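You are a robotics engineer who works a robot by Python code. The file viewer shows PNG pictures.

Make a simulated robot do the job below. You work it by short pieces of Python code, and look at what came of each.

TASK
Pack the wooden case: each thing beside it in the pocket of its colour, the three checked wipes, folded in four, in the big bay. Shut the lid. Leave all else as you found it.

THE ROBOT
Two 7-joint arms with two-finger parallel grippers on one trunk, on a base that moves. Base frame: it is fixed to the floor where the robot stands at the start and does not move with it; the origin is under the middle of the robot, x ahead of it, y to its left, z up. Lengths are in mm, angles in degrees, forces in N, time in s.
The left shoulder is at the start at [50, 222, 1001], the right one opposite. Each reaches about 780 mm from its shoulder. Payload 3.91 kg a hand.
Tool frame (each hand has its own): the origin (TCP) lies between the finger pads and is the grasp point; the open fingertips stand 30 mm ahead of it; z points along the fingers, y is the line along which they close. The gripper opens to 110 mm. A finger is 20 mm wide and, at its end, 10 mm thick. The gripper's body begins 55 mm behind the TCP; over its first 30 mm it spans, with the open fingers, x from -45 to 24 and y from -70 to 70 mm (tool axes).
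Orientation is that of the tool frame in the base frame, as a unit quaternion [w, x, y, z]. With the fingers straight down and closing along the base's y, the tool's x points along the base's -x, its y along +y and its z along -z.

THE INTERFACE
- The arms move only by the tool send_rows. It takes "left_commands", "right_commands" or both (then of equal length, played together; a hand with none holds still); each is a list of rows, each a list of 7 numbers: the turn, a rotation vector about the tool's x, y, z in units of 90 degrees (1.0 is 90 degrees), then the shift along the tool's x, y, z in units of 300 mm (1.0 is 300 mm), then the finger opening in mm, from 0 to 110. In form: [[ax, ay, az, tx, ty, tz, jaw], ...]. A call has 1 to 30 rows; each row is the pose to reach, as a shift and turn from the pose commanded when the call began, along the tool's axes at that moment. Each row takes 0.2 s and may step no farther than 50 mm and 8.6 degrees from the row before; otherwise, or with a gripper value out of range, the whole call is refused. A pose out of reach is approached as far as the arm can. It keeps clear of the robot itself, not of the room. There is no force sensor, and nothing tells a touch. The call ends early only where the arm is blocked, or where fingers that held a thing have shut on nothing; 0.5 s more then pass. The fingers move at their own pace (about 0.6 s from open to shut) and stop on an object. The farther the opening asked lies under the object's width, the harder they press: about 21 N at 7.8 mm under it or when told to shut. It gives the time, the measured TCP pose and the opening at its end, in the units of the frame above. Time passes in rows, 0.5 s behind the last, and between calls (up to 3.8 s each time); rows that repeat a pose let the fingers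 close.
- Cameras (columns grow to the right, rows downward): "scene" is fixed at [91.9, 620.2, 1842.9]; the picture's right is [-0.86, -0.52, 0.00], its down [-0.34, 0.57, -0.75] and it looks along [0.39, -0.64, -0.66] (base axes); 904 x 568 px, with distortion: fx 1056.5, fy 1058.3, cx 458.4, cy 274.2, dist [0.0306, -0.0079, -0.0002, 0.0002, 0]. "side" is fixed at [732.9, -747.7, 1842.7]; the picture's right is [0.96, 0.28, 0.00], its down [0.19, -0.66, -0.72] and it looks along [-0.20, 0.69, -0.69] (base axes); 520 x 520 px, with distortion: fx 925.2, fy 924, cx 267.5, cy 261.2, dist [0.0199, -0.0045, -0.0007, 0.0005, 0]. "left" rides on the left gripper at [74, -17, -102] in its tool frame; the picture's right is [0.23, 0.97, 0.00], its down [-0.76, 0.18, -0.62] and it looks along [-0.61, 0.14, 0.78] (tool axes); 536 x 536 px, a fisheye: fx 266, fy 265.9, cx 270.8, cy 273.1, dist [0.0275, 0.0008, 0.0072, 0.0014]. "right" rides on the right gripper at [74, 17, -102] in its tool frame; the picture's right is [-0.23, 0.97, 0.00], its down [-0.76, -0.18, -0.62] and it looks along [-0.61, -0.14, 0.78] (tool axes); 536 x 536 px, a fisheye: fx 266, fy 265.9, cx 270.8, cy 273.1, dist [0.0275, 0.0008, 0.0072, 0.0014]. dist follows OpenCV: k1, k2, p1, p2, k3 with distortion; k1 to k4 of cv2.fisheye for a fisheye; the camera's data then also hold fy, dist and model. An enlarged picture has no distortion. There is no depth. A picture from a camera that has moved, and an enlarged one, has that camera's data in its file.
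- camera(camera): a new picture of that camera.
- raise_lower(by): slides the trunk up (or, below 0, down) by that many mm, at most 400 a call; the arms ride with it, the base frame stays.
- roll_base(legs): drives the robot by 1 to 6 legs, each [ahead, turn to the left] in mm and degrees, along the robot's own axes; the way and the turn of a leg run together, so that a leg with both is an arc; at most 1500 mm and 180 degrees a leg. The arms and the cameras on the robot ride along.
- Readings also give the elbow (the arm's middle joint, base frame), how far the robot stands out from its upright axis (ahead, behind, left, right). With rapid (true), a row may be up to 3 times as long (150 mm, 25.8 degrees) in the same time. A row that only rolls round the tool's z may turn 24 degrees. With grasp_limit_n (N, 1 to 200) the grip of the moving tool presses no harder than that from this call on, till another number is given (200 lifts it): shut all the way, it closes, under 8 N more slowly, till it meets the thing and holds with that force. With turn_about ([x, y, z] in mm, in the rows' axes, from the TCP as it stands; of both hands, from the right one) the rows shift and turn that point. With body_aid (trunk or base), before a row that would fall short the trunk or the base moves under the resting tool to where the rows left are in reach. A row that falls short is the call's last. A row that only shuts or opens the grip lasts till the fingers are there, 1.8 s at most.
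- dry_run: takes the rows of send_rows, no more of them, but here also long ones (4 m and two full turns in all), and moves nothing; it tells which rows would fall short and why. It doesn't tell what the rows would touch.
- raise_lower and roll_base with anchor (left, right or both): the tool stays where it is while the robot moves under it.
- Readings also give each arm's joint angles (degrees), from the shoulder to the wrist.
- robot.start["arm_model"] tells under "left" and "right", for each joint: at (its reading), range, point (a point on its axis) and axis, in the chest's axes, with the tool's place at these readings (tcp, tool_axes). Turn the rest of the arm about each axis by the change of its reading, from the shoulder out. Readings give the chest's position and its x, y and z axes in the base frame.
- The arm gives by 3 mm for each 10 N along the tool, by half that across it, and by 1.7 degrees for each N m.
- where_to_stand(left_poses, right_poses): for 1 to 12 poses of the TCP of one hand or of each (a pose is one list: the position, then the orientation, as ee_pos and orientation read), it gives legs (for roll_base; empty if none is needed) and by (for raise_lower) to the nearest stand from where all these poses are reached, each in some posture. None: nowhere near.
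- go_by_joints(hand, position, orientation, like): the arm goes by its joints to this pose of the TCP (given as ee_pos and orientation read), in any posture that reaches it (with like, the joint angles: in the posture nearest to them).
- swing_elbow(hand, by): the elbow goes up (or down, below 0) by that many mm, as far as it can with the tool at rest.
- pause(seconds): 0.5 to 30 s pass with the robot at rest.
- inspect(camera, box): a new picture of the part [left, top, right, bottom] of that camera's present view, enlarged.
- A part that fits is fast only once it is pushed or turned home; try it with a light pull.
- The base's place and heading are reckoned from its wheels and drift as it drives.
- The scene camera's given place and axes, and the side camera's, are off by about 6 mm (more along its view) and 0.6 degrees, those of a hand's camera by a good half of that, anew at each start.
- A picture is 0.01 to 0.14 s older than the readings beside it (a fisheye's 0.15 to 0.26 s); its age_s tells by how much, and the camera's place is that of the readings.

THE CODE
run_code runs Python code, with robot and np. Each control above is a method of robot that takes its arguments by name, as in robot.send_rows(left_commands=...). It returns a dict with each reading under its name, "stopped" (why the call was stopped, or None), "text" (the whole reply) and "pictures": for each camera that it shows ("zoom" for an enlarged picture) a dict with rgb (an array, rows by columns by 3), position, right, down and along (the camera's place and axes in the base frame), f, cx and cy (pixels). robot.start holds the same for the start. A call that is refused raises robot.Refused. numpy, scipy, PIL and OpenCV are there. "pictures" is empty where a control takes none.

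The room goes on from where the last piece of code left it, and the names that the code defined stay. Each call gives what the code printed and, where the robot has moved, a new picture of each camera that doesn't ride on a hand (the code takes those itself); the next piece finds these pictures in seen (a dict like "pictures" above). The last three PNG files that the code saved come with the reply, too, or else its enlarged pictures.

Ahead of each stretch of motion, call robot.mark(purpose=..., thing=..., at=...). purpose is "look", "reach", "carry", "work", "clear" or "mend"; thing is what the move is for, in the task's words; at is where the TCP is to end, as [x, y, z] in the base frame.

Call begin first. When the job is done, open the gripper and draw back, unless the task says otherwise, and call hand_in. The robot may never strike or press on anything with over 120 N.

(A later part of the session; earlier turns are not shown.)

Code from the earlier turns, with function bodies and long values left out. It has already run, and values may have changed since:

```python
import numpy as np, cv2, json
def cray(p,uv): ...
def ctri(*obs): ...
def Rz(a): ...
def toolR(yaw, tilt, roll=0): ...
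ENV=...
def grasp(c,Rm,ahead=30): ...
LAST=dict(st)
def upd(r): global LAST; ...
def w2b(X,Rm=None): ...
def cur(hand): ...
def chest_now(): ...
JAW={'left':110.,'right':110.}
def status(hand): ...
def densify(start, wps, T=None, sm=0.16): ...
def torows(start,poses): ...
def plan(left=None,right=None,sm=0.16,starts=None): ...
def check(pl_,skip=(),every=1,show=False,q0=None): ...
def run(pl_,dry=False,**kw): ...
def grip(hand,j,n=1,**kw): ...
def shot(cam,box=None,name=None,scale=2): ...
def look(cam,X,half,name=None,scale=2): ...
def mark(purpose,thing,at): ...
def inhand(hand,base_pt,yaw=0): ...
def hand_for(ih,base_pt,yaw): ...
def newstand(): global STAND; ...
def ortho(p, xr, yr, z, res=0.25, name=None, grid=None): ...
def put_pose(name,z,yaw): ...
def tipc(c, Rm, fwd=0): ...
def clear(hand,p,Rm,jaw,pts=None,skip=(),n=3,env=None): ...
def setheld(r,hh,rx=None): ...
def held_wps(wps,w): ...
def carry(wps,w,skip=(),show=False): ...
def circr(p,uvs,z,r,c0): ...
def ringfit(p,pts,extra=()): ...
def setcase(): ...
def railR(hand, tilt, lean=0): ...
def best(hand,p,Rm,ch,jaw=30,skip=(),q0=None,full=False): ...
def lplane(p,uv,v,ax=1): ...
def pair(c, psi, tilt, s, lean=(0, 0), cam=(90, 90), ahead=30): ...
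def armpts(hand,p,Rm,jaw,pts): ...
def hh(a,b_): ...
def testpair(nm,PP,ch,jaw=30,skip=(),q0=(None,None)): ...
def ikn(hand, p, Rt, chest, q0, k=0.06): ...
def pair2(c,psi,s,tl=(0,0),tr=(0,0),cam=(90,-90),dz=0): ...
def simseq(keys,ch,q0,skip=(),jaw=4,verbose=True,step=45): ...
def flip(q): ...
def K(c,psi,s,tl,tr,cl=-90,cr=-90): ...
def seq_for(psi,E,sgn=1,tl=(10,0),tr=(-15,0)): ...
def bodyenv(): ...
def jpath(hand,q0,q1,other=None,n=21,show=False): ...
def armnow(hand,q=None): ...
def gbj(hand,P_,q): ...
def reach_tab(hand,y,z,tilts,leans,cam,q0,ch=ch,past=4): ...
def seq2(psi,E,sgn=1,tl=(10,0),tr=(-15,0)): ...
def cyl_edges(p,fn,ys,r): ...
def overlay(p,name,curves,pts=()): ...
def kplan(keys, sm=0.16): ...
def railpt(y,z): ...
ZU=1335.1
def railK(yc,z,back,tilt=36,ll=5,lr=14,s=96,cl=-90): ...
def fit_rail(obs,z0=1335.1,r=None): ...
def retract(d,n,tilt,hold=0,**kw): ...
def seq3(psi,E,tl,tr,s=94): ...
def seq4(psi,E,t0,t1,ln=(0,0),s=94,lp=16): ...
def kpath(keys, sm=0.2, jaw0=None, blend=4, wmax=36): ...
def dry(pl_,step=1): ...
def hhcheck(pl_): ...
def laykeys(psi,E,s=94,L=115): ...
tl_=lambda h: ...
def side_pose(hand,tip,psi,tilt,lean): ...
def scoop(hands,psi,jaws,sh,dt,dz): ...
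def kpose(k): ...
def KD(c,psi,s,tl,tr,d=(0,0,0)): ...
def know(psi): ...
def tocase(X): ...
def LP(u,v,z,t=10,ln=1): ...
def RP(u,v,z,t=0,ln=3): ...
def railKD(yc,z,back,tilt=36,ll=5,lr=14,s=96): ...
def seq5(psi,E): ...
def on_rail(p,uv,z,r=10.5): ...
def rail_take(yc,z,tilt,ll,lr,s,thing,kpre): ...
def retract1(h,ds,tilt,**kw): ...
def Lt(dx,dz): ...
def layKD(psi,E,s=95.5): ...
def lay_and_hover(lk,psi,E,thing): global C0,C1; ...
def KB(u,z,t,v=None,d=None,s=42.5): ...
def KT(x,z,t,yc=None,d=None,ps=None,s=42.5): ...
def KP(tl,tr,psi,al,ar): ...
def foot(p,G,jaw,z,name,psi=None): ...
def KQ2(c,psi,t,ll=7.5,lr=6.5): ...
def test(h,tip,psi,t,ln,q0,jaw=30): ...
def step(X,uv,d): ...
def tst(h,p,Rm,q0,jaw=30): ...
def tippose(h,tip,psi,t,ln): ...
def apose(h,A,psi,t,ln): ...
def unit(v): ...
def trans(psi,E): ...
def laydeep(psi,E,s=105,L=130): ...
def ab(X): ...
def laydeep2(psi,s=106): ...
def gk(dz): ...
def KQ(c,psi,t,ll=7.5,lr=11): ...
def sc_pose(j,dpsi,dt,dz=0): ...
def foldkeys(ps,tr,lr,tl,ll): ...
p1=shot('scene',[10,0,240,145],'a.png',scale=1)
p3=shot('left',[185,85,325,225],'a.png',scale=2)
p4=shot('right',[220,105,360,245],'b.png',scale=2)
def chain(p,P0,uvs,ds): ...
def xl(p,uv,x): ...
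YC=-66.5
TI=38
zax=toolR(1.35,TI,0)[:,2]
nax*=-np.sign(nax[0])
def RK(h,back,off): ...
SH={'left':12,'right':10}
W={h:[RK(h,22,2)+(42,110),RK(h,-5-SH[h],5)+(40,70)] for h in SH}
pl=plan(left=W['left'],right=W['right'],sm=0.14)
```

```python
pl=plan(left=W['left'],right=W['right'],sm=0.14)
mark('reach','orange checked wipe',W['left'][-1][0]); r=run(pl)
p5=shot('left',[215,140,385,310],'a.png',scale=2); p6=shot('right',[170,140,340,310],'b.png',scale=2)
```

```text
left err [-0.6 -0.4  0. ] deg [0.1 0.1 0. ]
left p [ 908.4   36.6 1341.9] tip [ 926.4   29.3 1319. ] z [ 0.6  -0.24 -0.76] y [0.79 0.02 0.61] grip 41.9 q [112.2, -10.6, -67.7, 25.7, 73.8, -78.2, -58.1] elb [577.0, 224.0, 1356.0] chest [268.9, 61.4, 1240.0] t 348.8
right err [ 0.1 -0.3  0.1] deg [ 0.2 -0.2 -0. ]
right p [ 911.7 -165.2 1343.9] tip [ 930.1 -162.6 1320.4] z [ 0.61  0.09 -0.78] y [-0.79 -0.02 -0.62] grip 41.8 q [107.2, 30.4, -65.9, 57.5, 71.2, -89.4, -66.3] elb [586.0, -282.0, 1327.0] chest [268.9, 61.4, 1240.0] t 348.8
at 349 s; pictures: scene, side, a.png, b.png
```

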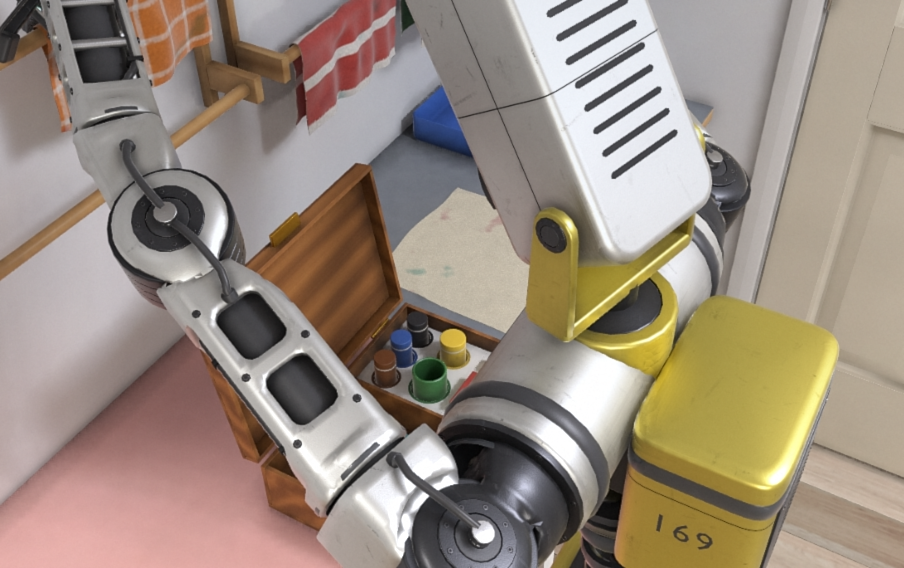

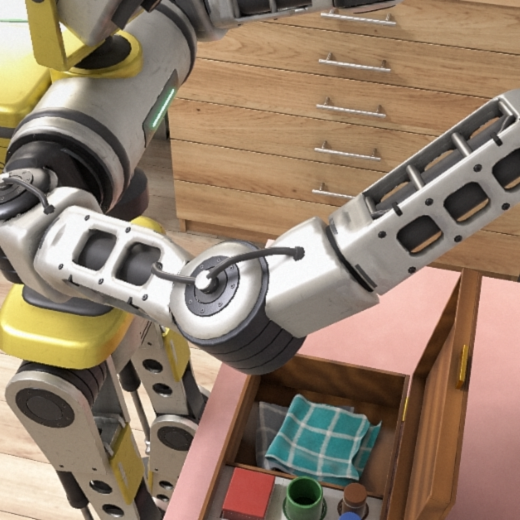

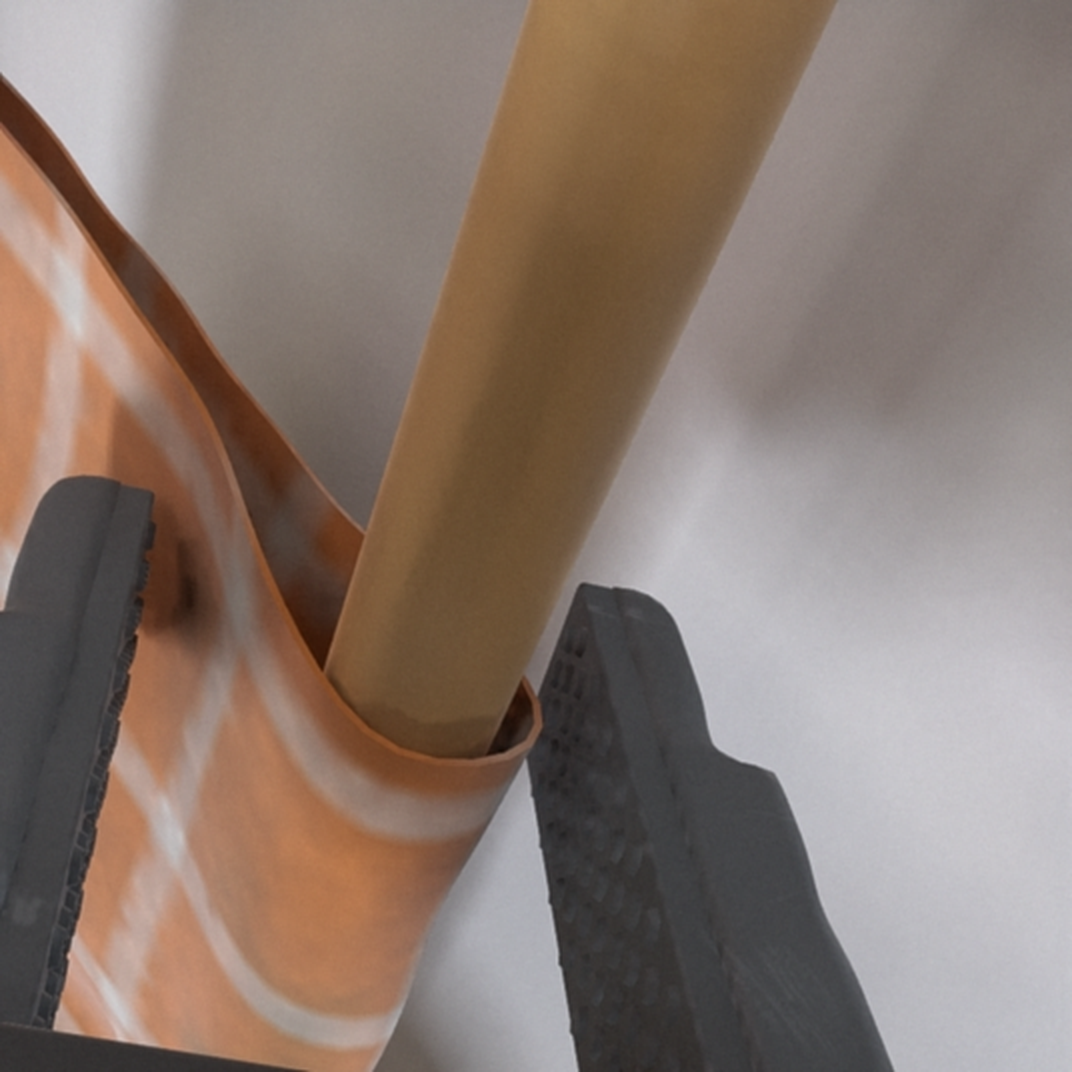

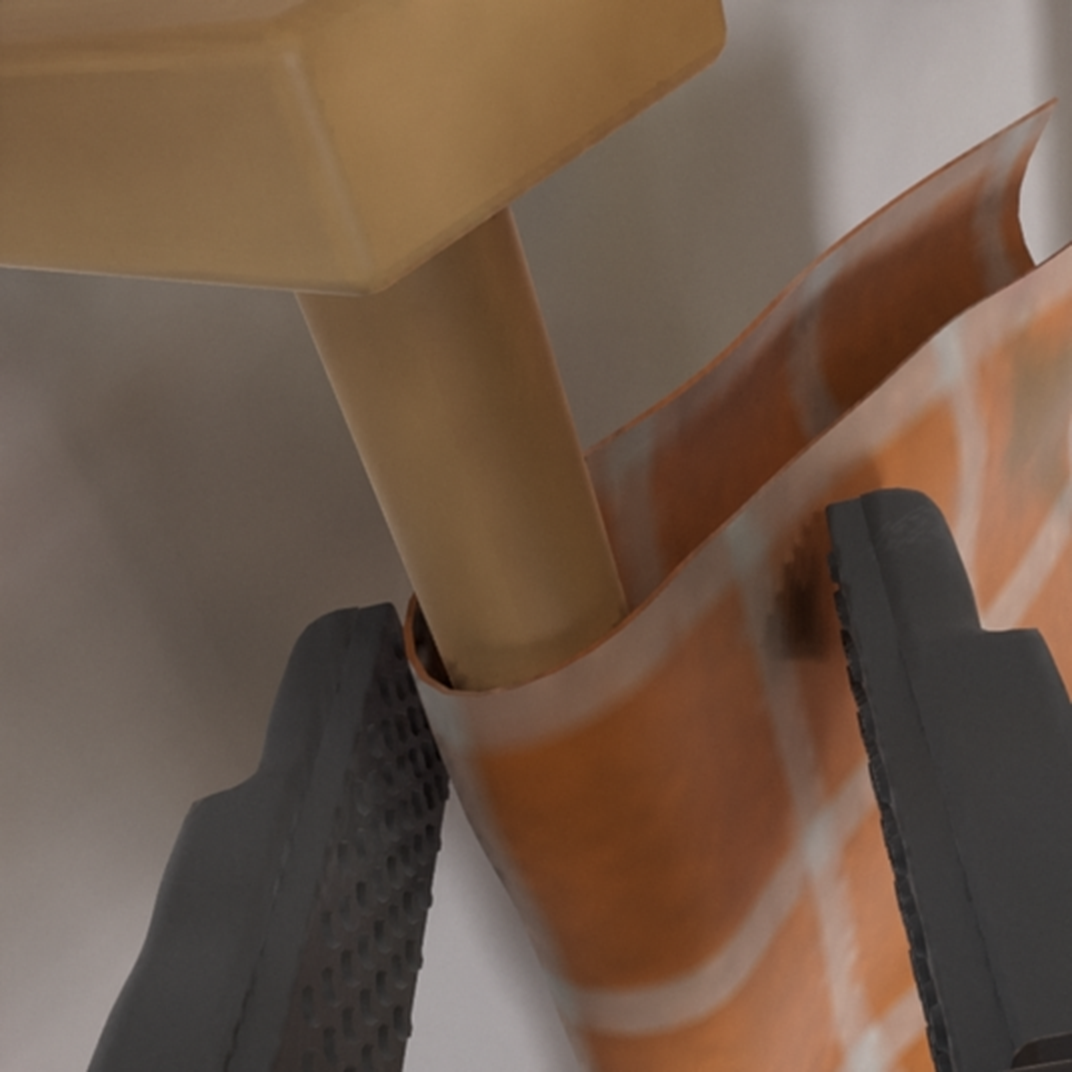

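```python
print('L fit',fit_rail([(p5,(525,10)),(p5,(330,655)),(p5,(830,10)),(p5,(530,660))],ZU,8.1))
print('R fit',fit_rail([(p6,(300,300)),(p6,(420,605)),(p6,(514,220)),(p6,(625,595))],ZU,8.1))
S0={h:cur(h)+(JAW[h],) for h in SH}; out={}
for h in SH:
    out[h]=[RK(h,-5-SH[h],5.6)+(28.,)]+[RK(h,-5-SH[h],6.0)+(28.,)]*2+[RK(h,-5-SH[h]*(1-f),6.0)+(28.,) for f in (0.15,0.45,0.8,1)]
mark('work','orange checked wipe',out['left'][-1][0]); r=run((S0,out))
p5=shot('left',[215,140,385,310],'a.png',scale=2); p6=shot('right',[170,140,340,310],'b.png',scale=2)
```

```text
L fit (array([-1.09,  1.44,  8.  ]), array([ 0.09, -0.09, -0.08,  0.08]))
R fit (array([-1.78,  2.32,  8.  ]), array([-0.12,  0.12, -0.03,  0.03]))
left err [ 0.7  0.1 -0.5] deg [-0.4 -0.1  0.1]
left p [ 901.5   36.8 1350.2] tip [ 919.6   29.4 1327.4] z [ 0.6  -0.25 -0.76] y [0.79 0.02 0.62] grip 27.9 q [112.6, -8.9, -67.3, 29.4, 73.7, -79.4, -56.0] elb [577.0, 233.0, 1358.0] chest [269.1, 61.3, 1239.2] t 350.8
right err [ 0.8 -0.2 -0.3] deg [-0.1  0.  -0. ]
right p [ 905.4 -165.2 1350.8] tip [ 923.7 -162.7 1327.2] z [ 0.61  0.08 -0.79] y [-0.79 -0.02 -0.61] grip 28.3 q [109.2, 30.8, -67.9, 57.8, 73.2, -90.0, -65.8] elb [582.0, -284.0, 1333.0] chest [269.1, 61.3, 1239.2] t 350.8
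at 352 s; pictures: scene, side, a.png, b.png
```

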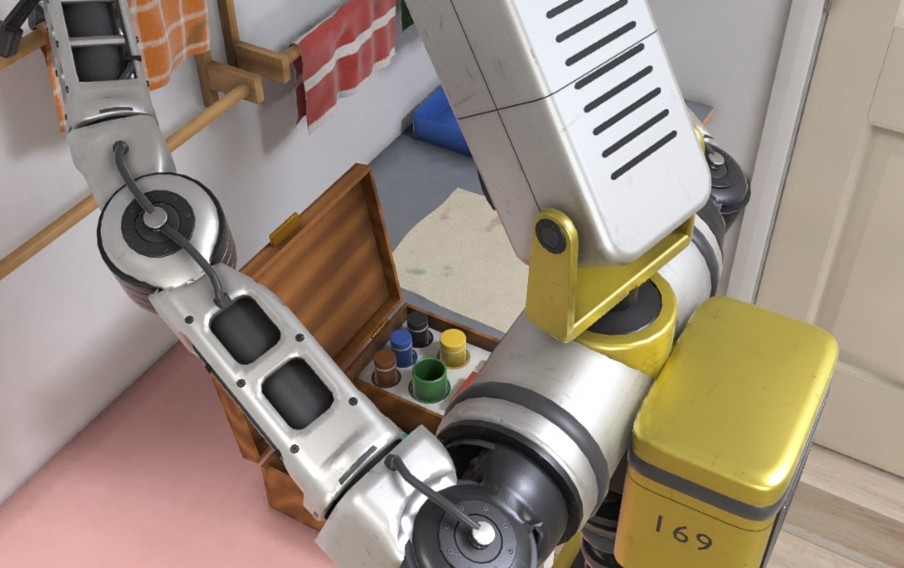

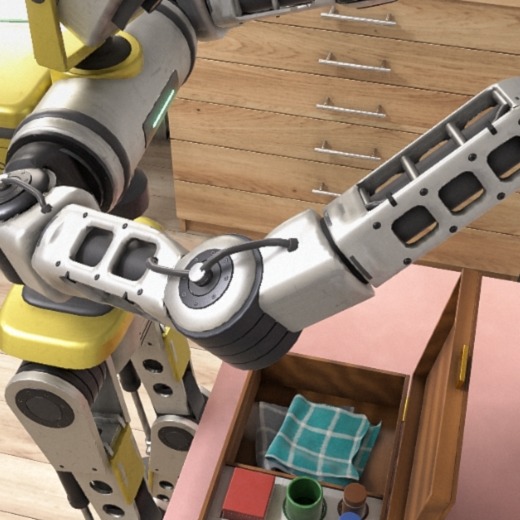

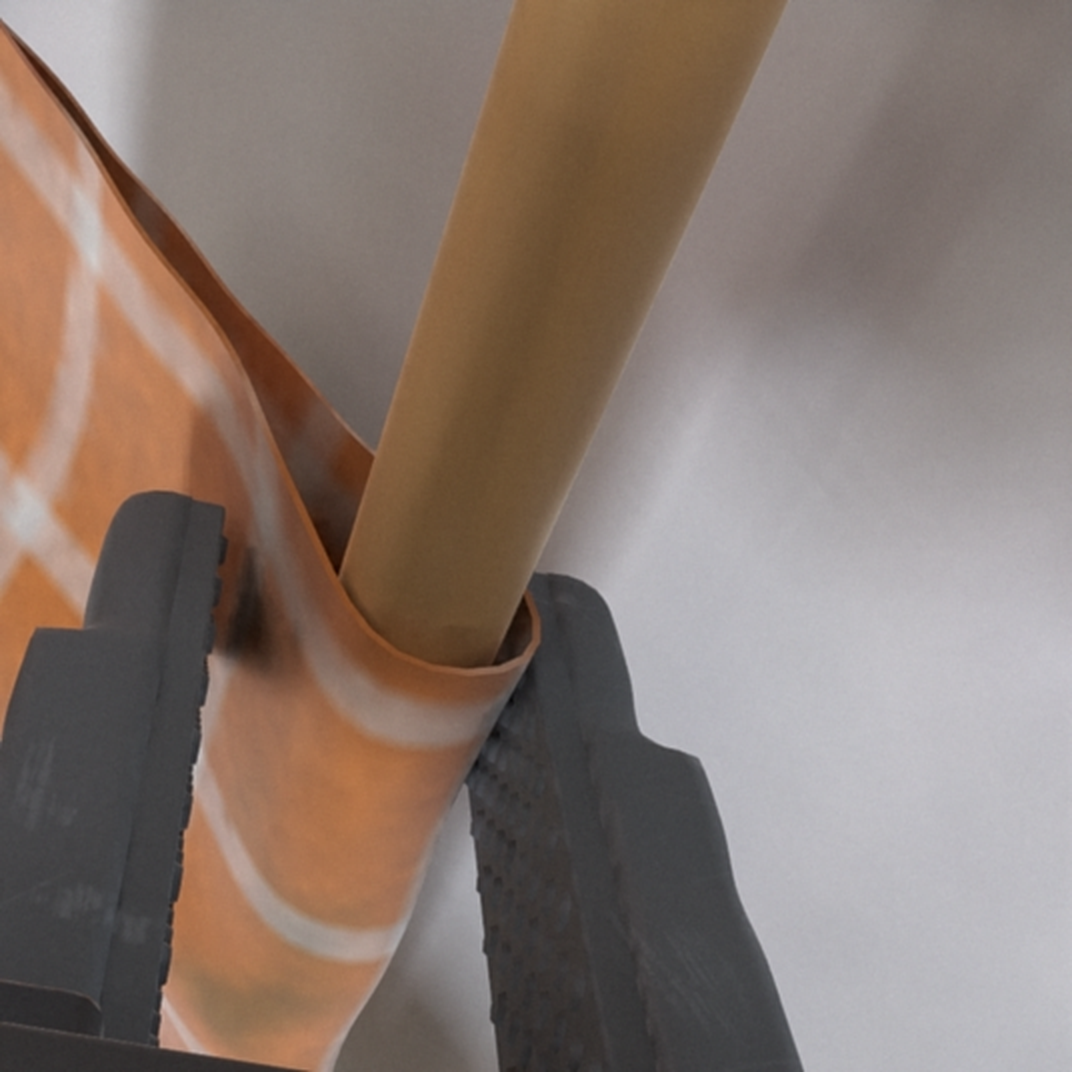

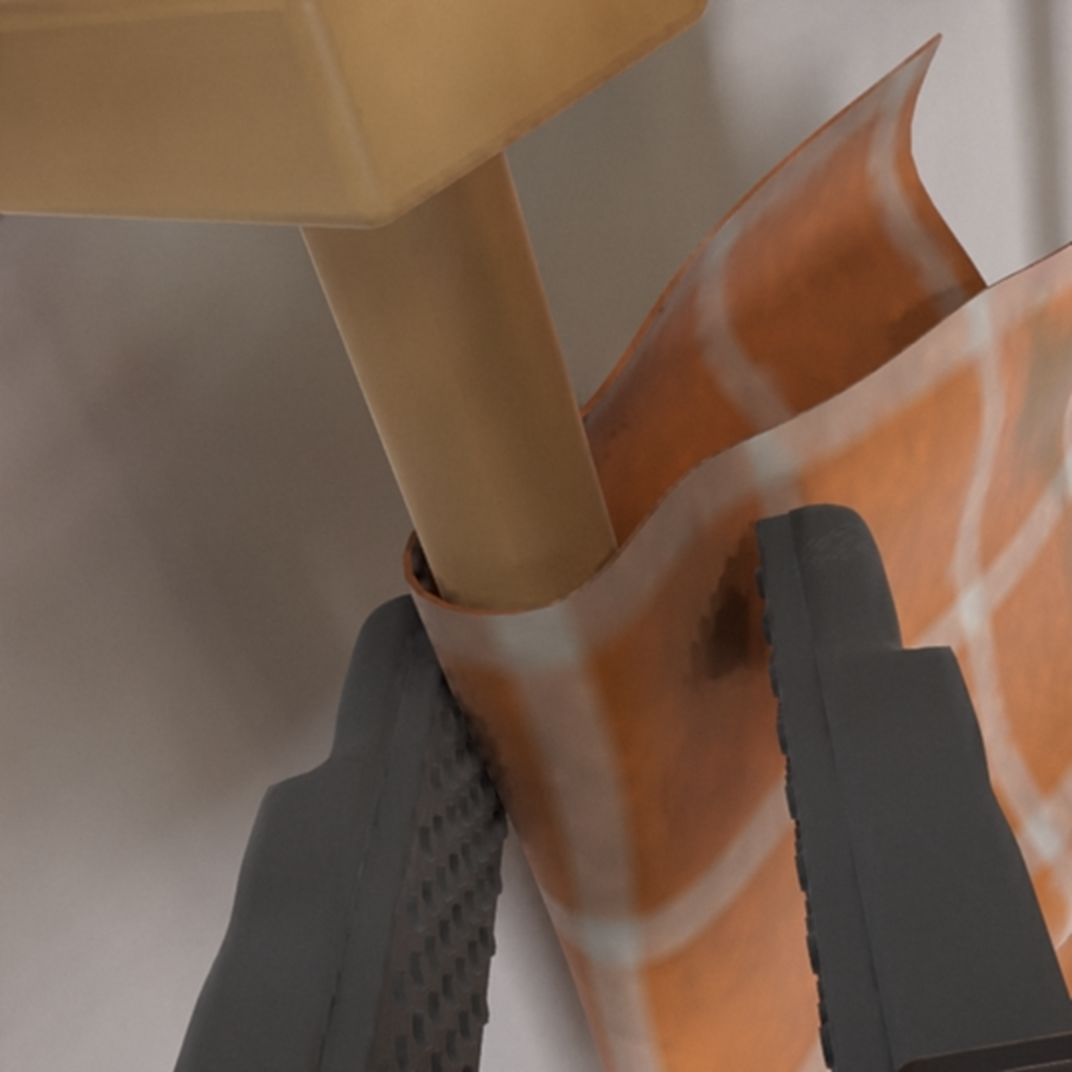

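```python
h='left'; S0={h:cur(h)+(JAW[h],)}
out={h:[RK(h,-10,4.8)+(28.,),RK(h,-16,5)+(28.,),RK(h,-16.5,7.2)+(28.,),RK(h,-16,7.8)+(28.,)]+[RK(h,-4-12*(1-f),7.8)+(28.,) for f in (0.15,0.45,0.8,1)]}
mark('work','orange checked wipe',out['left'][-1][0]); r=run((S0,out))
p5=shot('left',[215,140,385,310],'a.png',scale=2); p6=shot('right',[170,140,340,310],'b.png',scale=2)
```

```text
left err [1.1 0.8 0. ] deg [0.1 0.1 0.1]
left p [ 899.9   37.6 1350.4] tip [ 917.9   30.3 1327.5] z [ 0.6  -0.24 -0.76] y [0.79 0.02 0.61] grip 28.4 q [112.6, -8.7, -67.0, 30.0, 73.3, -80.1, -55.8] elb [578.0, 234.0, 1358.0] chest [269.3, 61.4, 1239.2] t 353.4
at 354 s; pictures: scene, side, a.png, b.png
```

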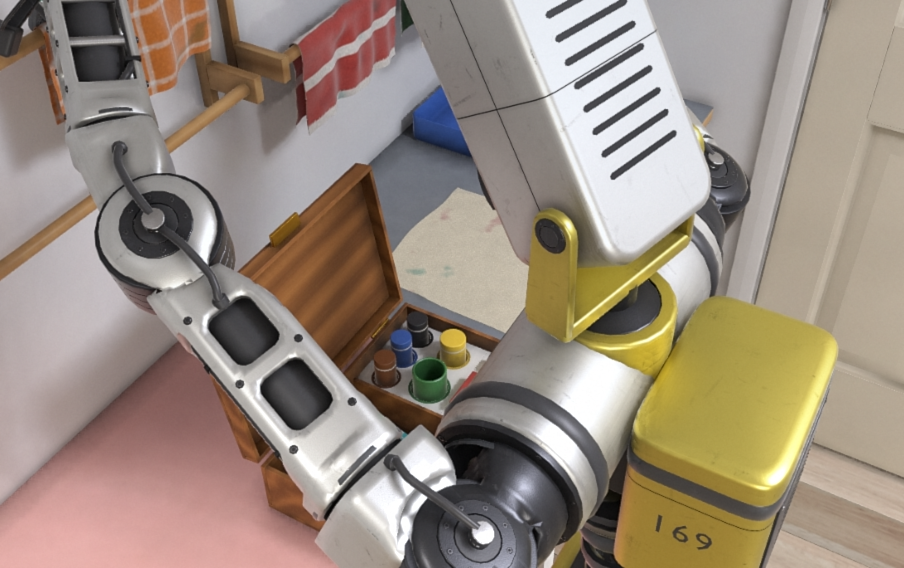

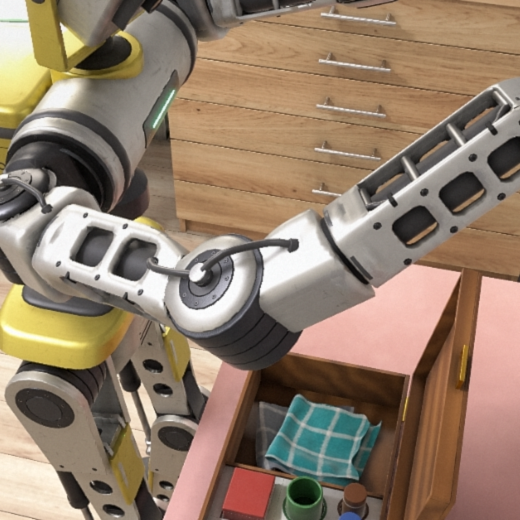

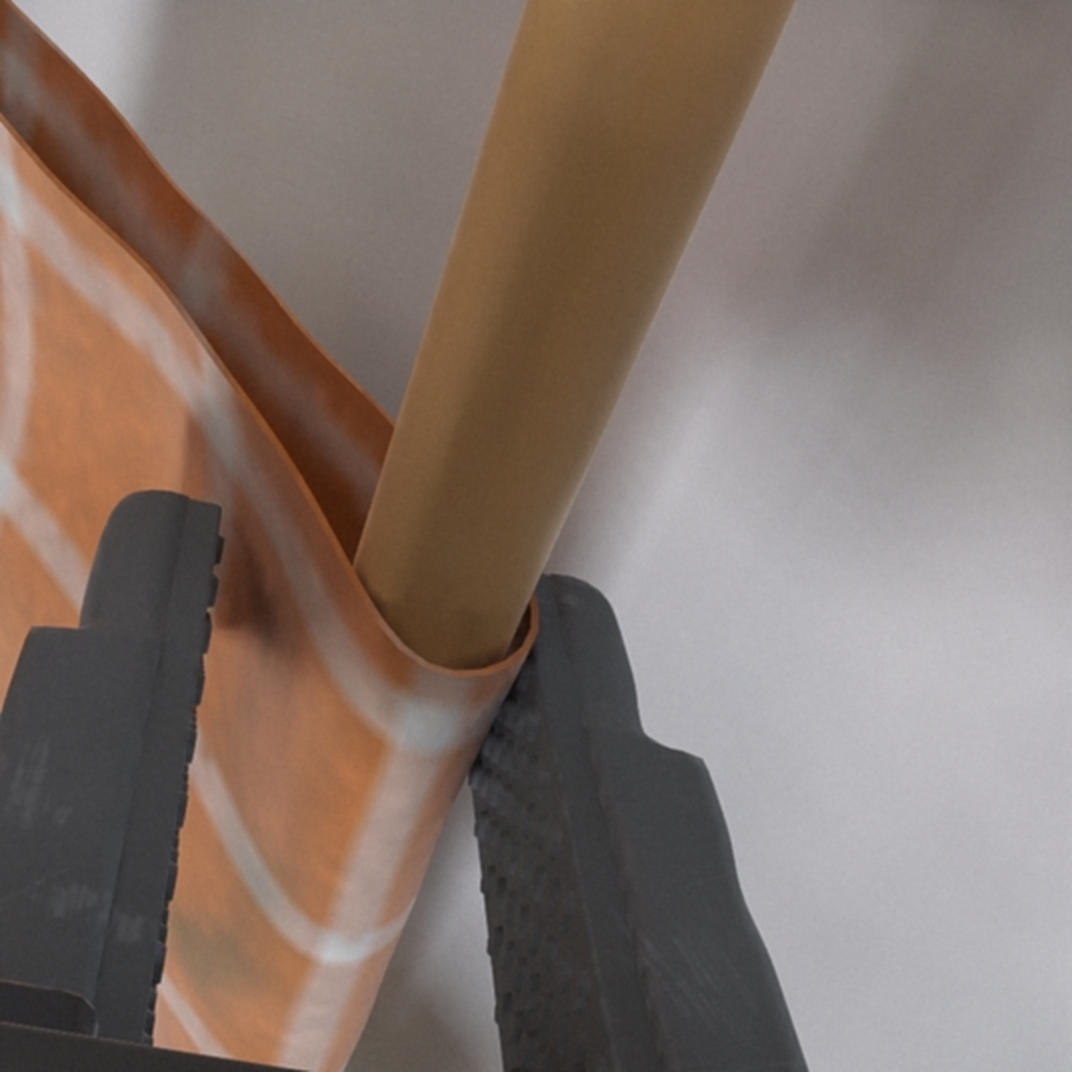

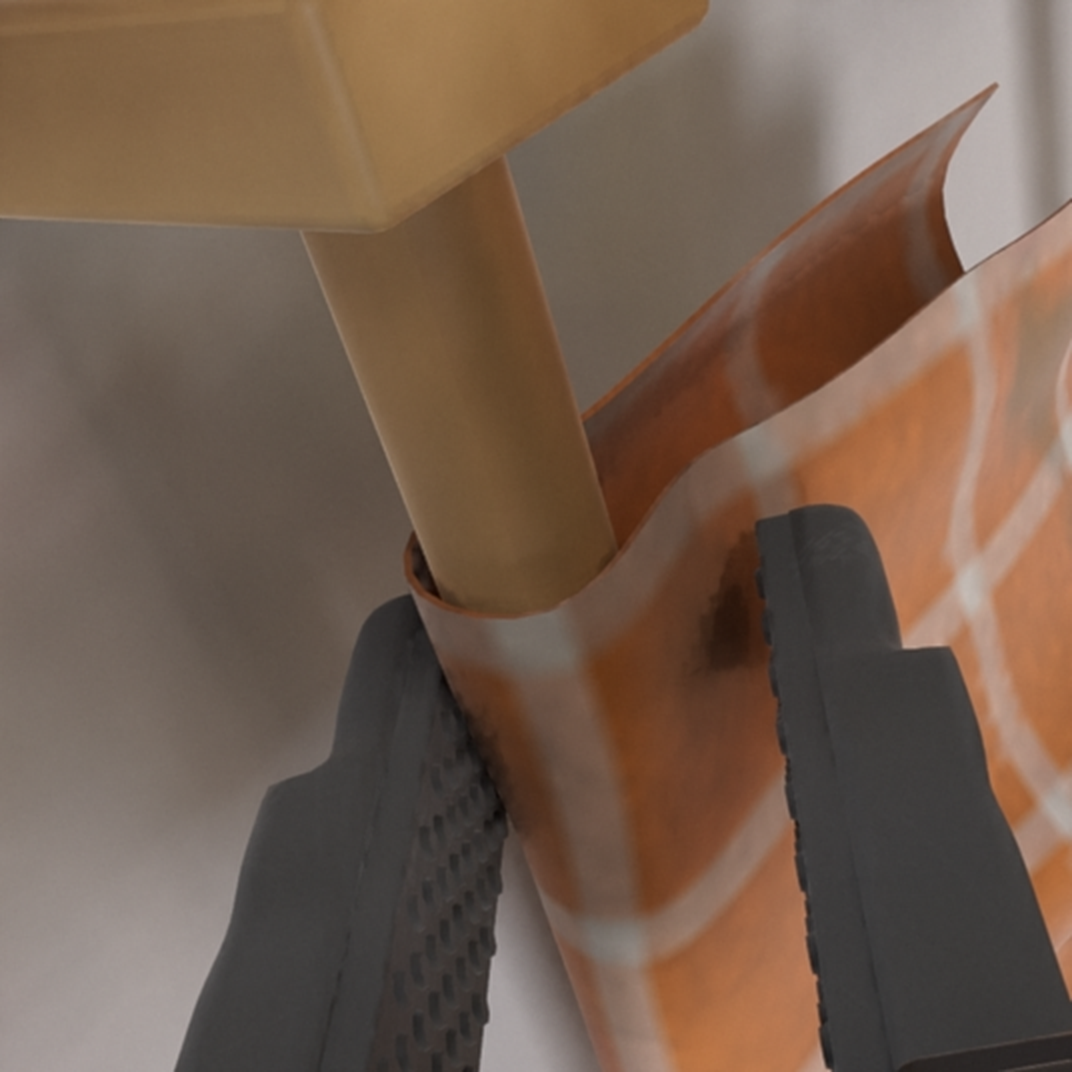

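```python
OC={'left':1.9,'right':0.7}
S0={h:cur(h)+(JAW[h],) for h in SH}
out={h:[RK(h,-4.5,OC[h]+2)+(22.,),RK(h,-4.5,OC[h])+(0.,),RK(h,-4.5,OC[h])+(0.,),RK(h,-4.5,OC[h])+(0.,)] for h in SH}
mark('work','orange checked wipe',RK('left',16,0)[0]); r=run((S0,out),grasp_limit_n=200)
w=[LAST[h+'_grip_width'] for h in('left','right')]
if all(16<x<22 for x in w) and not r['stopped']:
    r=retract(20.5,7,TI); print(r['stopped'])
p5=shot('left',[215,140,385,310],'a.png',scale=2); p6=shot('right',[170,140,340,310],'b.png',scale=2)
```

```text
left err [-0.   0.9  0.1] deg [ 0.  -0.3 -0.2]
left p [ 903.7   37.7 1353.7] tip [ 921.9   30.3 1331. ] z [ 0.6  -0.25 -0.76] y [0.78 0.02 0.62] grip 17.8 q [113.2, -10.0, -66.6, 27.0, 73.4, -79.4, -57.7] elb [575.0, 228.0, 1361.0] chest [269.7, 61.4, 1239.1] t 355.2
right err [-0.1  0.4 -0.3] deg [-0.2 -0.1  0.1]
right p [ 908.4 -164.5 1354.5] tip [ 926.7 -162.1 1330.9] z [ 0.61  0.08 -0.79] y [-0.79 -0.02 -0.62] grip 18.2 q [109.7, 29.9, -67.8, 56.2, 73.0, -90.0, -66.8] elb [583.0, -280.0, 1336.0] chest [269.7, 61.4, 1239.1] t 355.2
left p [ 887.3   35.1 1371.9] tip [ 905.5   27.7 1349.2] z [ 0.6  -0.25 -0.76] y [0.78 0.02 0.62] grip 7.9 q [114.8, -9.4, -65.9, 28.9, 73.6, -81.8, -56.2] elb [572.0, 230.0, 1369.0] chest [267.1, 61.4, 1239.6] t 357.3
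right p [ 891.8 -165.1 1373.7] tip [ 910.3 -162.5 1350.2] z [ 0.62  0.09 -0.78] y [-0.78 -0.02 -0.62] grip 8.5 q [111.3, 30.6, -66.9, 57.8, 73.4, -92.3, -66.0] elb [578.0, -283.0, 1343.0] chest [267.1, 61.4, 1239.6] t 357.3
None
at 358 s; pictures: scene, side, a.png, b.png
```

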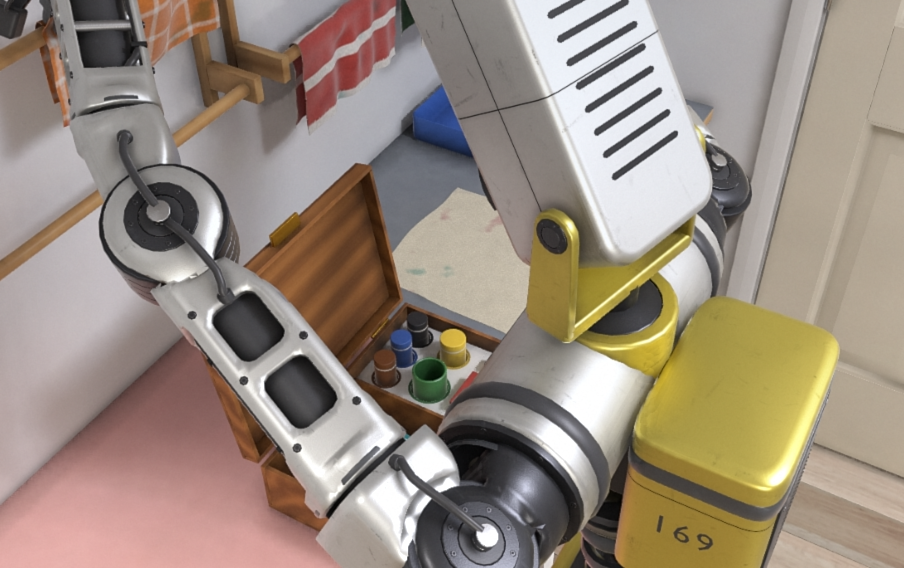

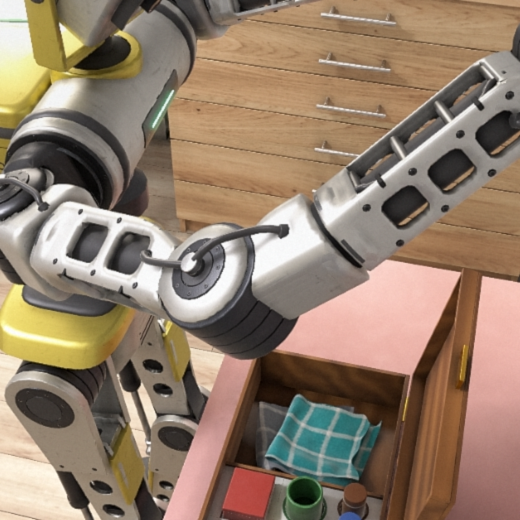

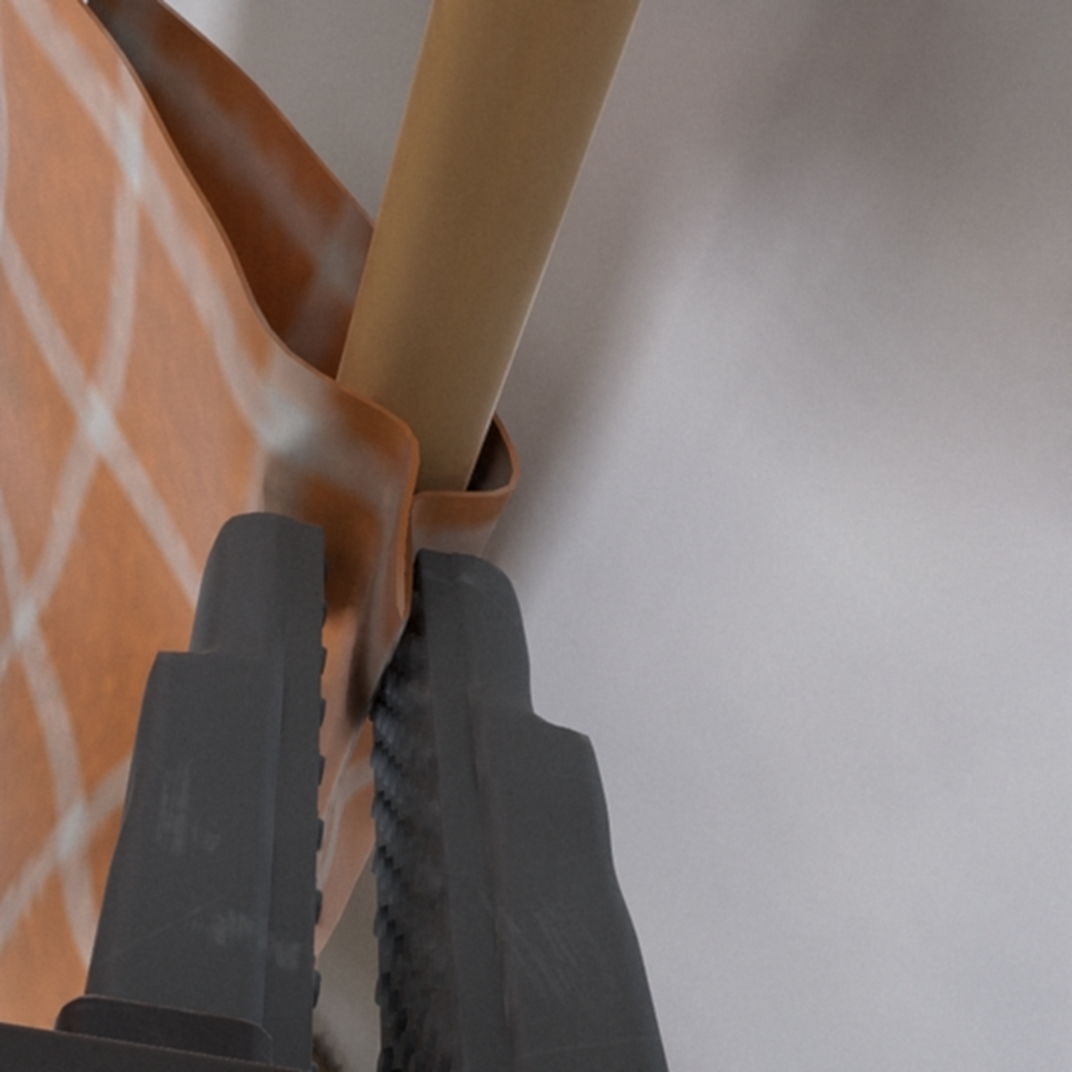

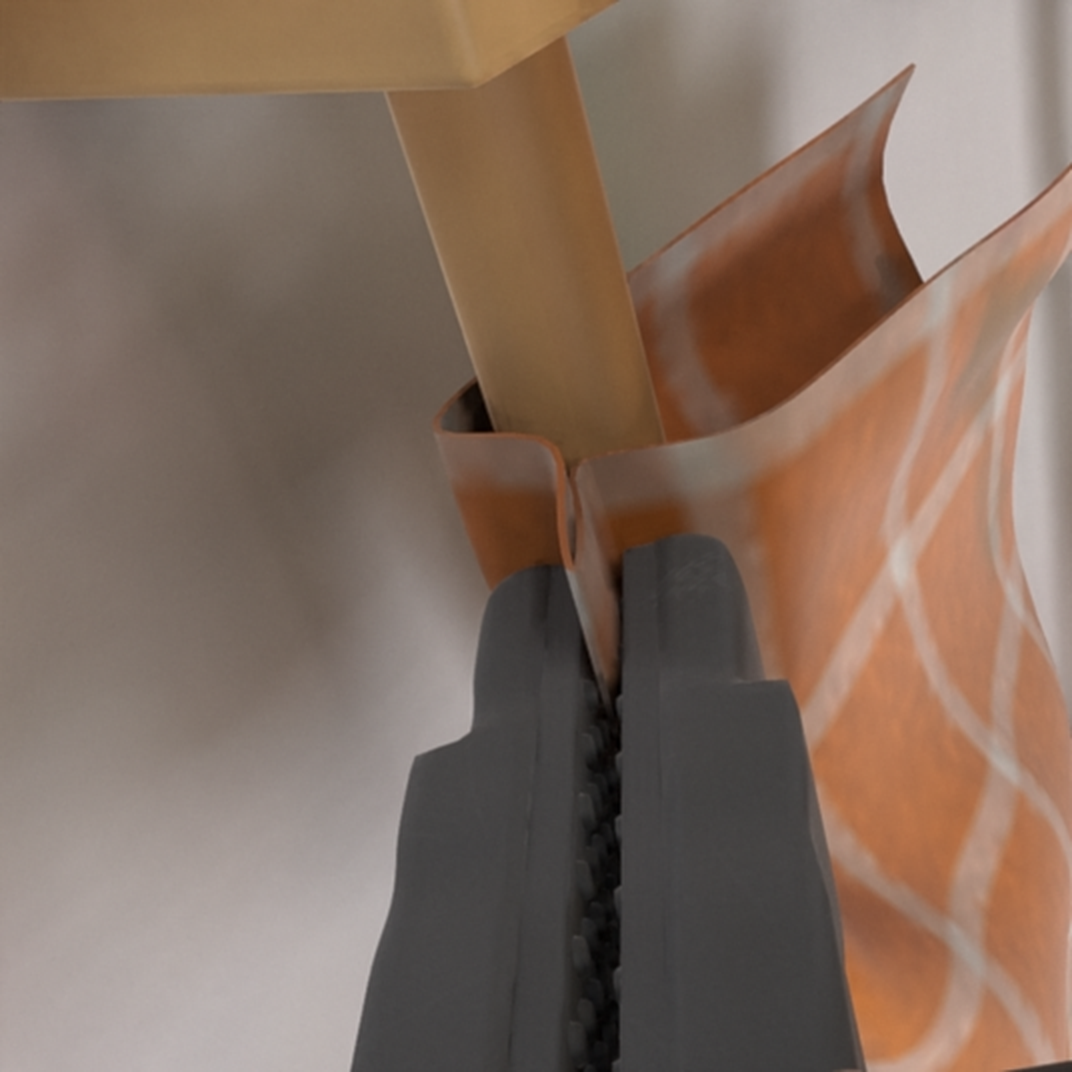

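```python
r=robot.camera(camera='left'); print({k:v for k,v in r.items() if 'grip' in k or k=='time'})
p5=shot('left',[215,140,385,310],'a.png',scale=2); p6=shot('right',[170,140,340,310],'b.png',scale=2)
```

```text
{}
at 359 s; pictures: a.png, b.png
```

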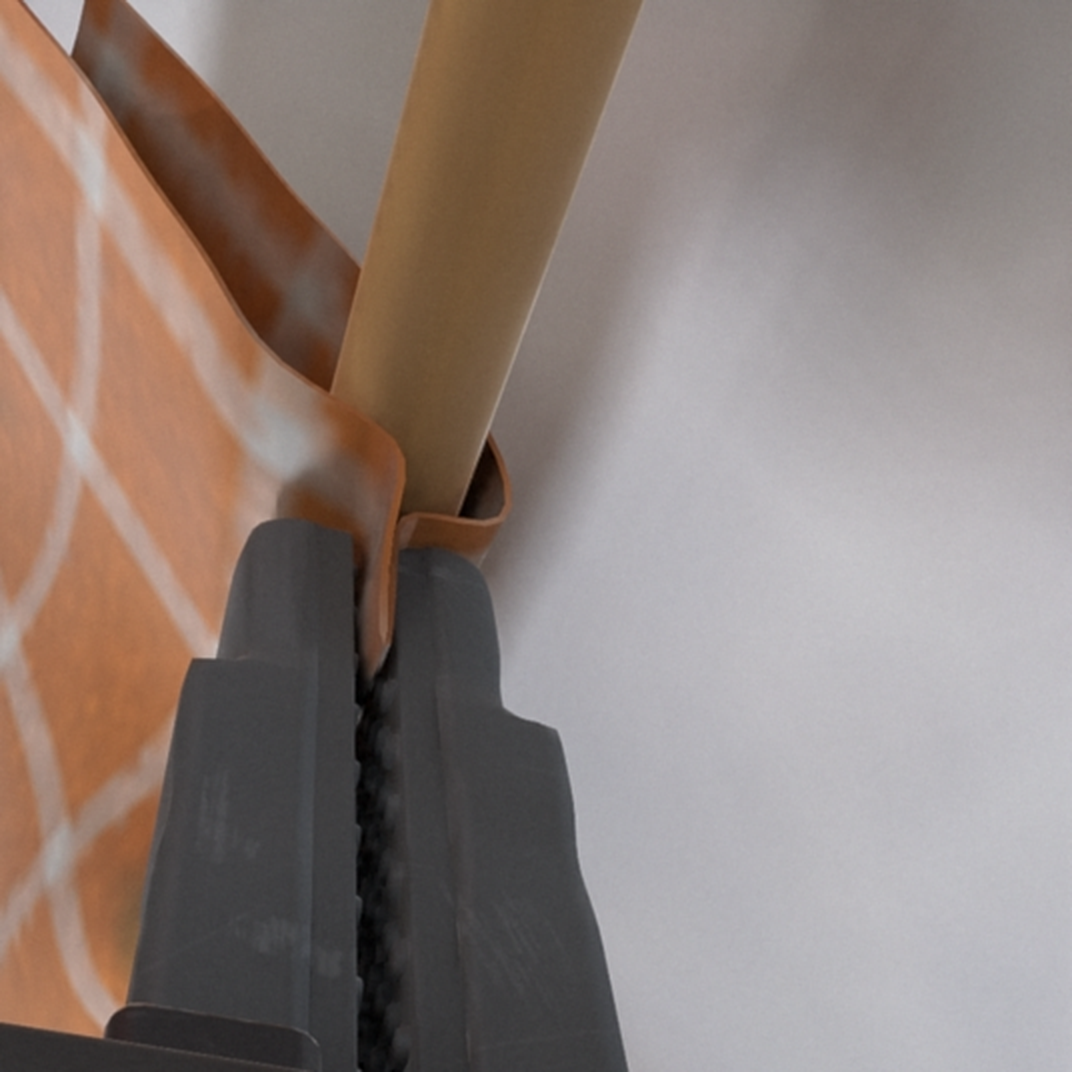

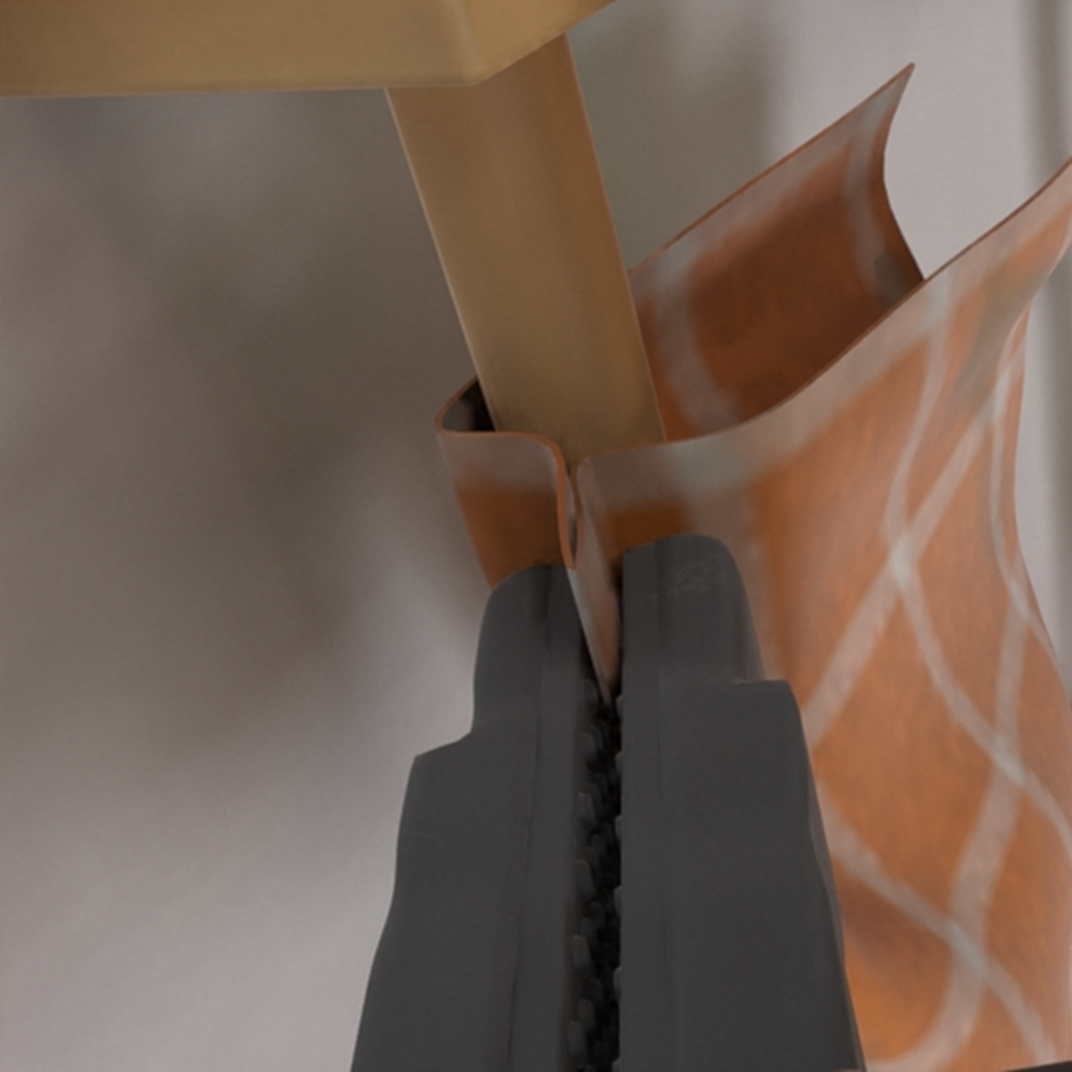

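```python
k0=know(1.35); print(k0.round(1))
def laykeys3(psi,E,s=96,L=115):
    a=Rz(psi)@[0,1,0]; b_=Rz(psi)@[-1,0,0]; C=np.array([*E,0.])+a*L; out=[]
    for (b,z),tl,tr,dp,v in (((86,990),-4,-21,5,210),((86,911),-9,-27,1.5,150),((80,888),-11,-27,0.5,80),((52,880),-12,-26,0,90),((22,872),-12,-24,0,100),((-28,812),-12,-18,0,110),((-56,785.5),-12,-15,0,60)):
        out.append((KD(C+b_*b+[0,0,z],psi+dp,s,(tl,1),(tr,2)),0,v))
    return out
E=(535,212); PSI=-78
keys=[(k0,0,0),(KD((878,-66,1388),1.35,95.3,(38,15),(38,4)),0,110),(KD((800,-40,1412),1.35,95.3,(34,12),(34,6)),0,170),(KD((745,85,1388),-2,95.3,(28,8),(28,11)),0,210),
      (KD((715,205,1325),-10,95.3,(22,5),(20,14)),0,210),(KD((685,262,1160),-42,95.3,(8,2),(0,8)),0,210)]
lk=laykeys3(PSI,E,95.3)
pl=kpath(keys+lk); hhcheck(pl)
```

```text
[ 907.9  -67.4 1349.7    1.4   95.1   38.3   15.1   38.4    4.    90.   -90.    -0.2   -0.    -0.5]
start off by [np.float64(0.0), np.float64(0.0)] rows 40
hand-hand (np.float64(85.0), 37) margins {'left': (np.float64(6.0), 'j6', 9), 'right': (np.float64(8.0), 'j6', 5)} clear {'left': (15.1, 'fing', 'railU', 0), 'right': (5.5, 'body', 'cL', 39)} end q {'left': array([  68.,   12., -103.,   58.,   75.,  -76., -118.]), 'right': array([  73.,    2., -120.,   93.,   66.,  -46.,   92.])}
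at 359 s; pictures: none, as the robot has not moved
```

```python
def laykeys3(psi,E,s=96,L=115):
    a=Rz(psi)@[0,1,0]; b_=Rz(psi)@[-1,0,0]; C=np.array([*E,0.])+a*L; out=[]
    for (b,z),tl,tr,dp,v in (((86,990),-4,-21,5,210),((86,911),-9,-27,1.5,150),((80,888),-11,-27,0.5,80),((52,880),-12,-25,0,90),((22,872),-12,-22,0,100),((-28,812),-12,-15,0,110),((-56,785.5),-12,-11,0,60)):
        out.append((KD(C+b_*b+[0,0,z],psi+dp,s,(tl,1),(tr,2)),0,v))
    return out
for E in ((535,222),(530,226)):
  keys=[(k0,0,0),(KD((878,-66,1385),1.35,95.3,(41,15),(41,4)),0,110),(KD((800,-40,1395),1.35,95.3,(42,12),(42,6)),0,170),(KD((745,85,1355),-2,95.3,(36,8),(34,11)),0,210),
      (KD((715,205,1285),-12,95.3,(26,5),(22,14)),0,210),(KD((680,265,1150),-42,95.3,(10,2),(2,8)),0,210)]
  lk=laykeys3(PSI,E,95.3)
  pl=kpath(keys+lk); hhcheck(pl)
  q={h:np.array(LAST[h+'_joint angles']) for h in SH}; ch=chest_now()
  for i in range(0,len(pl[1]['left'])):
    s_=''
    for h in SH:
        p,Rm,j=pl[1][h][i]; q[h],t_,_=tst(h,p,Rm,q[h],0); s_+=' | '+t_.split('[')[0]+t_.split(']')[1]
    if i%3==0 and E[0]==535: print(i,s_)
```

```text
start off by [np.float64(0.0), np.float64(0.0)] rows 40
hand-hand (np.float64(76.0), 38) margins {'left': (np.float64(14.0), 'j6', 8), 'right': (np.float64(9.0), 'j2', 23)} clear {'left': (15.1, 'fing', 'railU', 0), 'right': (17.4, 'fing', 'railU', 0)} end q {'left': array([  67.,   14., -101.,   59.,   73.,  -76., -118.]), 'right': array([  71.,   -1., -118.,   89.,   67.,  -53.,   92.])}
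0  | e0.0 m15 j2  [(15.1, 'fing', 'railU') | e0.0 m23 j6  [(17.4, 'fing', 'railU')
3  | e0.0 m25 j2  [(74.5, 'fing', 'railU') | e0.0 m21 j6  [(73.3, 'fing', 'brk3')
6  | e0.0 m22 j6  [(129.7, 'fing', 'railU') | e0.0 m21 j6  [(135.1, 'fing', 'railU')
9  | e0.0 m23 j6  [(152.4, 'fing', 'railU') | e0.0 m26 j6  [(175.8, 'fing', 'railU')
12  | e0.0 m24 j6  [(119.6, 'body', 'brk4') | e0.0 m29 j6  [(200.9, 'body', 'railU')
15  | e0.0 m25 j6  [(99.7, 'body', 'brk4') | e0.0 m24 j2  [(173.7, 'fing', 'lidT')
18  | e0.0 m27 j6  [(93.8, 'drum', 'brk4') | e0.0 m16 j2  [(184.7, 'body', 'lidT')
21  | e0.0 m32 j6  [(56.0, 'cam', 'brk2') | e0.0 m9 j2  [(192.2, 'body', 'lidT')
24  | e0.0 m33 j3  [(58.6, 'cam', 'brk2') | e0.0 m9 j2  [(148.2, 'fing', 'table')
27  | e0.0 m31 j3  [(85.8, 'cam', 'brk2') | e0.0 m13 j2  [(101.9, 'fing', 'table')
30  | e0.0 m32 j3  [(79.0, 'fing', 'table') | e0.0 m19 j2  [(77.4, 'fing', 'table')
33  | e0.0 m31 j3  [(34.0, 'fing', 'table') | e0.0 m22 j2  [(33.3, 'fing', 'table')
36  | e0.0 m32 j3  [(8.7, 'fing', 'table') | e0.0 m24 j2  [(8.6, 'fing', 'table')
39  | e0.0 m32 j3  [(4.8, 'fing', 'table') | e0.0 m25 j2  [(4.7, 'fing', 'table')
start off by [np.float64(0.0), np.float64(0.0)] rows 40
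hand-hand (np.float64(78.0), 37) margins {'left': (np.float64(14.0), 'j6', 8), 'right': (np.float64(8.0), 'j2', 23)} clear {'left': (15.1, 'fing', 'railU', 0), 'right': (17.4, 'fing', 'railU', 0)} end q {'left': array([  67.,   15., -101.,   62.,   72.,  -77., -117.]), 'right': array([  71.,   -2., -118.,   89.,   67.,  -53.,   92.])}
at 359 s; pictures: none, as the robot has not moved
```

```python
E=(535,222); lk=laykeys3(PSI,E,95.3)
pl=kpath(keys[:5]); hhcheck(pl)
mark('carry','orange checked wipe',kpose(lk[-1][0])[0][0]); r=run(pl)
p5=shot('left',name='a.png',scale=2); p6=shot('right',name='b.png',scale=2)
```

```text
start off by [np.float64(0.0), np.float64(0.0)] rows 15
hand-hand (np.float64(131.0), 4) margins {'left': (np.float64(14.0), 'j6', 8), 'right': (np.float64(13.0), 'j6', 6)} clear {'left': (15.1, 'fing', 'railU', 0), 'right': (17.4, 'fing', 'railU', 0)} end q {'left': array([ 110.,   51.,  -69.,   97.,   98., -100.,  -56.]), 'right': array([120.,  13., -78.,  91.,  97., -95.,   3.])}
left err [ 2.4  1.1 -1. ] deg [ 0.3 -0.  -0.1]
left p [ 724.9  304.6 1310.9] tip [ 737.2  299.5 1284. ] z [ 0.41 -0.17 -0.9 ] y [ 0.88 -0.19  0.44] grip 2.3 q [104.4, 49.5, -60.8, 97.0, 93.8, -104.5, -55.4] elb [497.0, 509.0, 1300.0] chest [268.9, 61.4, 1239.2] t 362.5
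right err [ 2.4 -0.2 -2.5] deg [-0.   0.1  0.2]
right p [ 685.4  106.8 1309.5] tip [ 697.5  111.6 1282.5] z [ 0.4   0.16 -0.9 ] y [-0.91  0.19 -0.37] grip 2.3 q [115.8, 11.7, -72.9, 90.9, 93.2, -99.0, 2.8] elb [594.0, -189.0, 1373.0] chest [268.9, 61.4, 1239.2] t 362.5
at 363 s; pictures: scene, side, a.png, b.png
```

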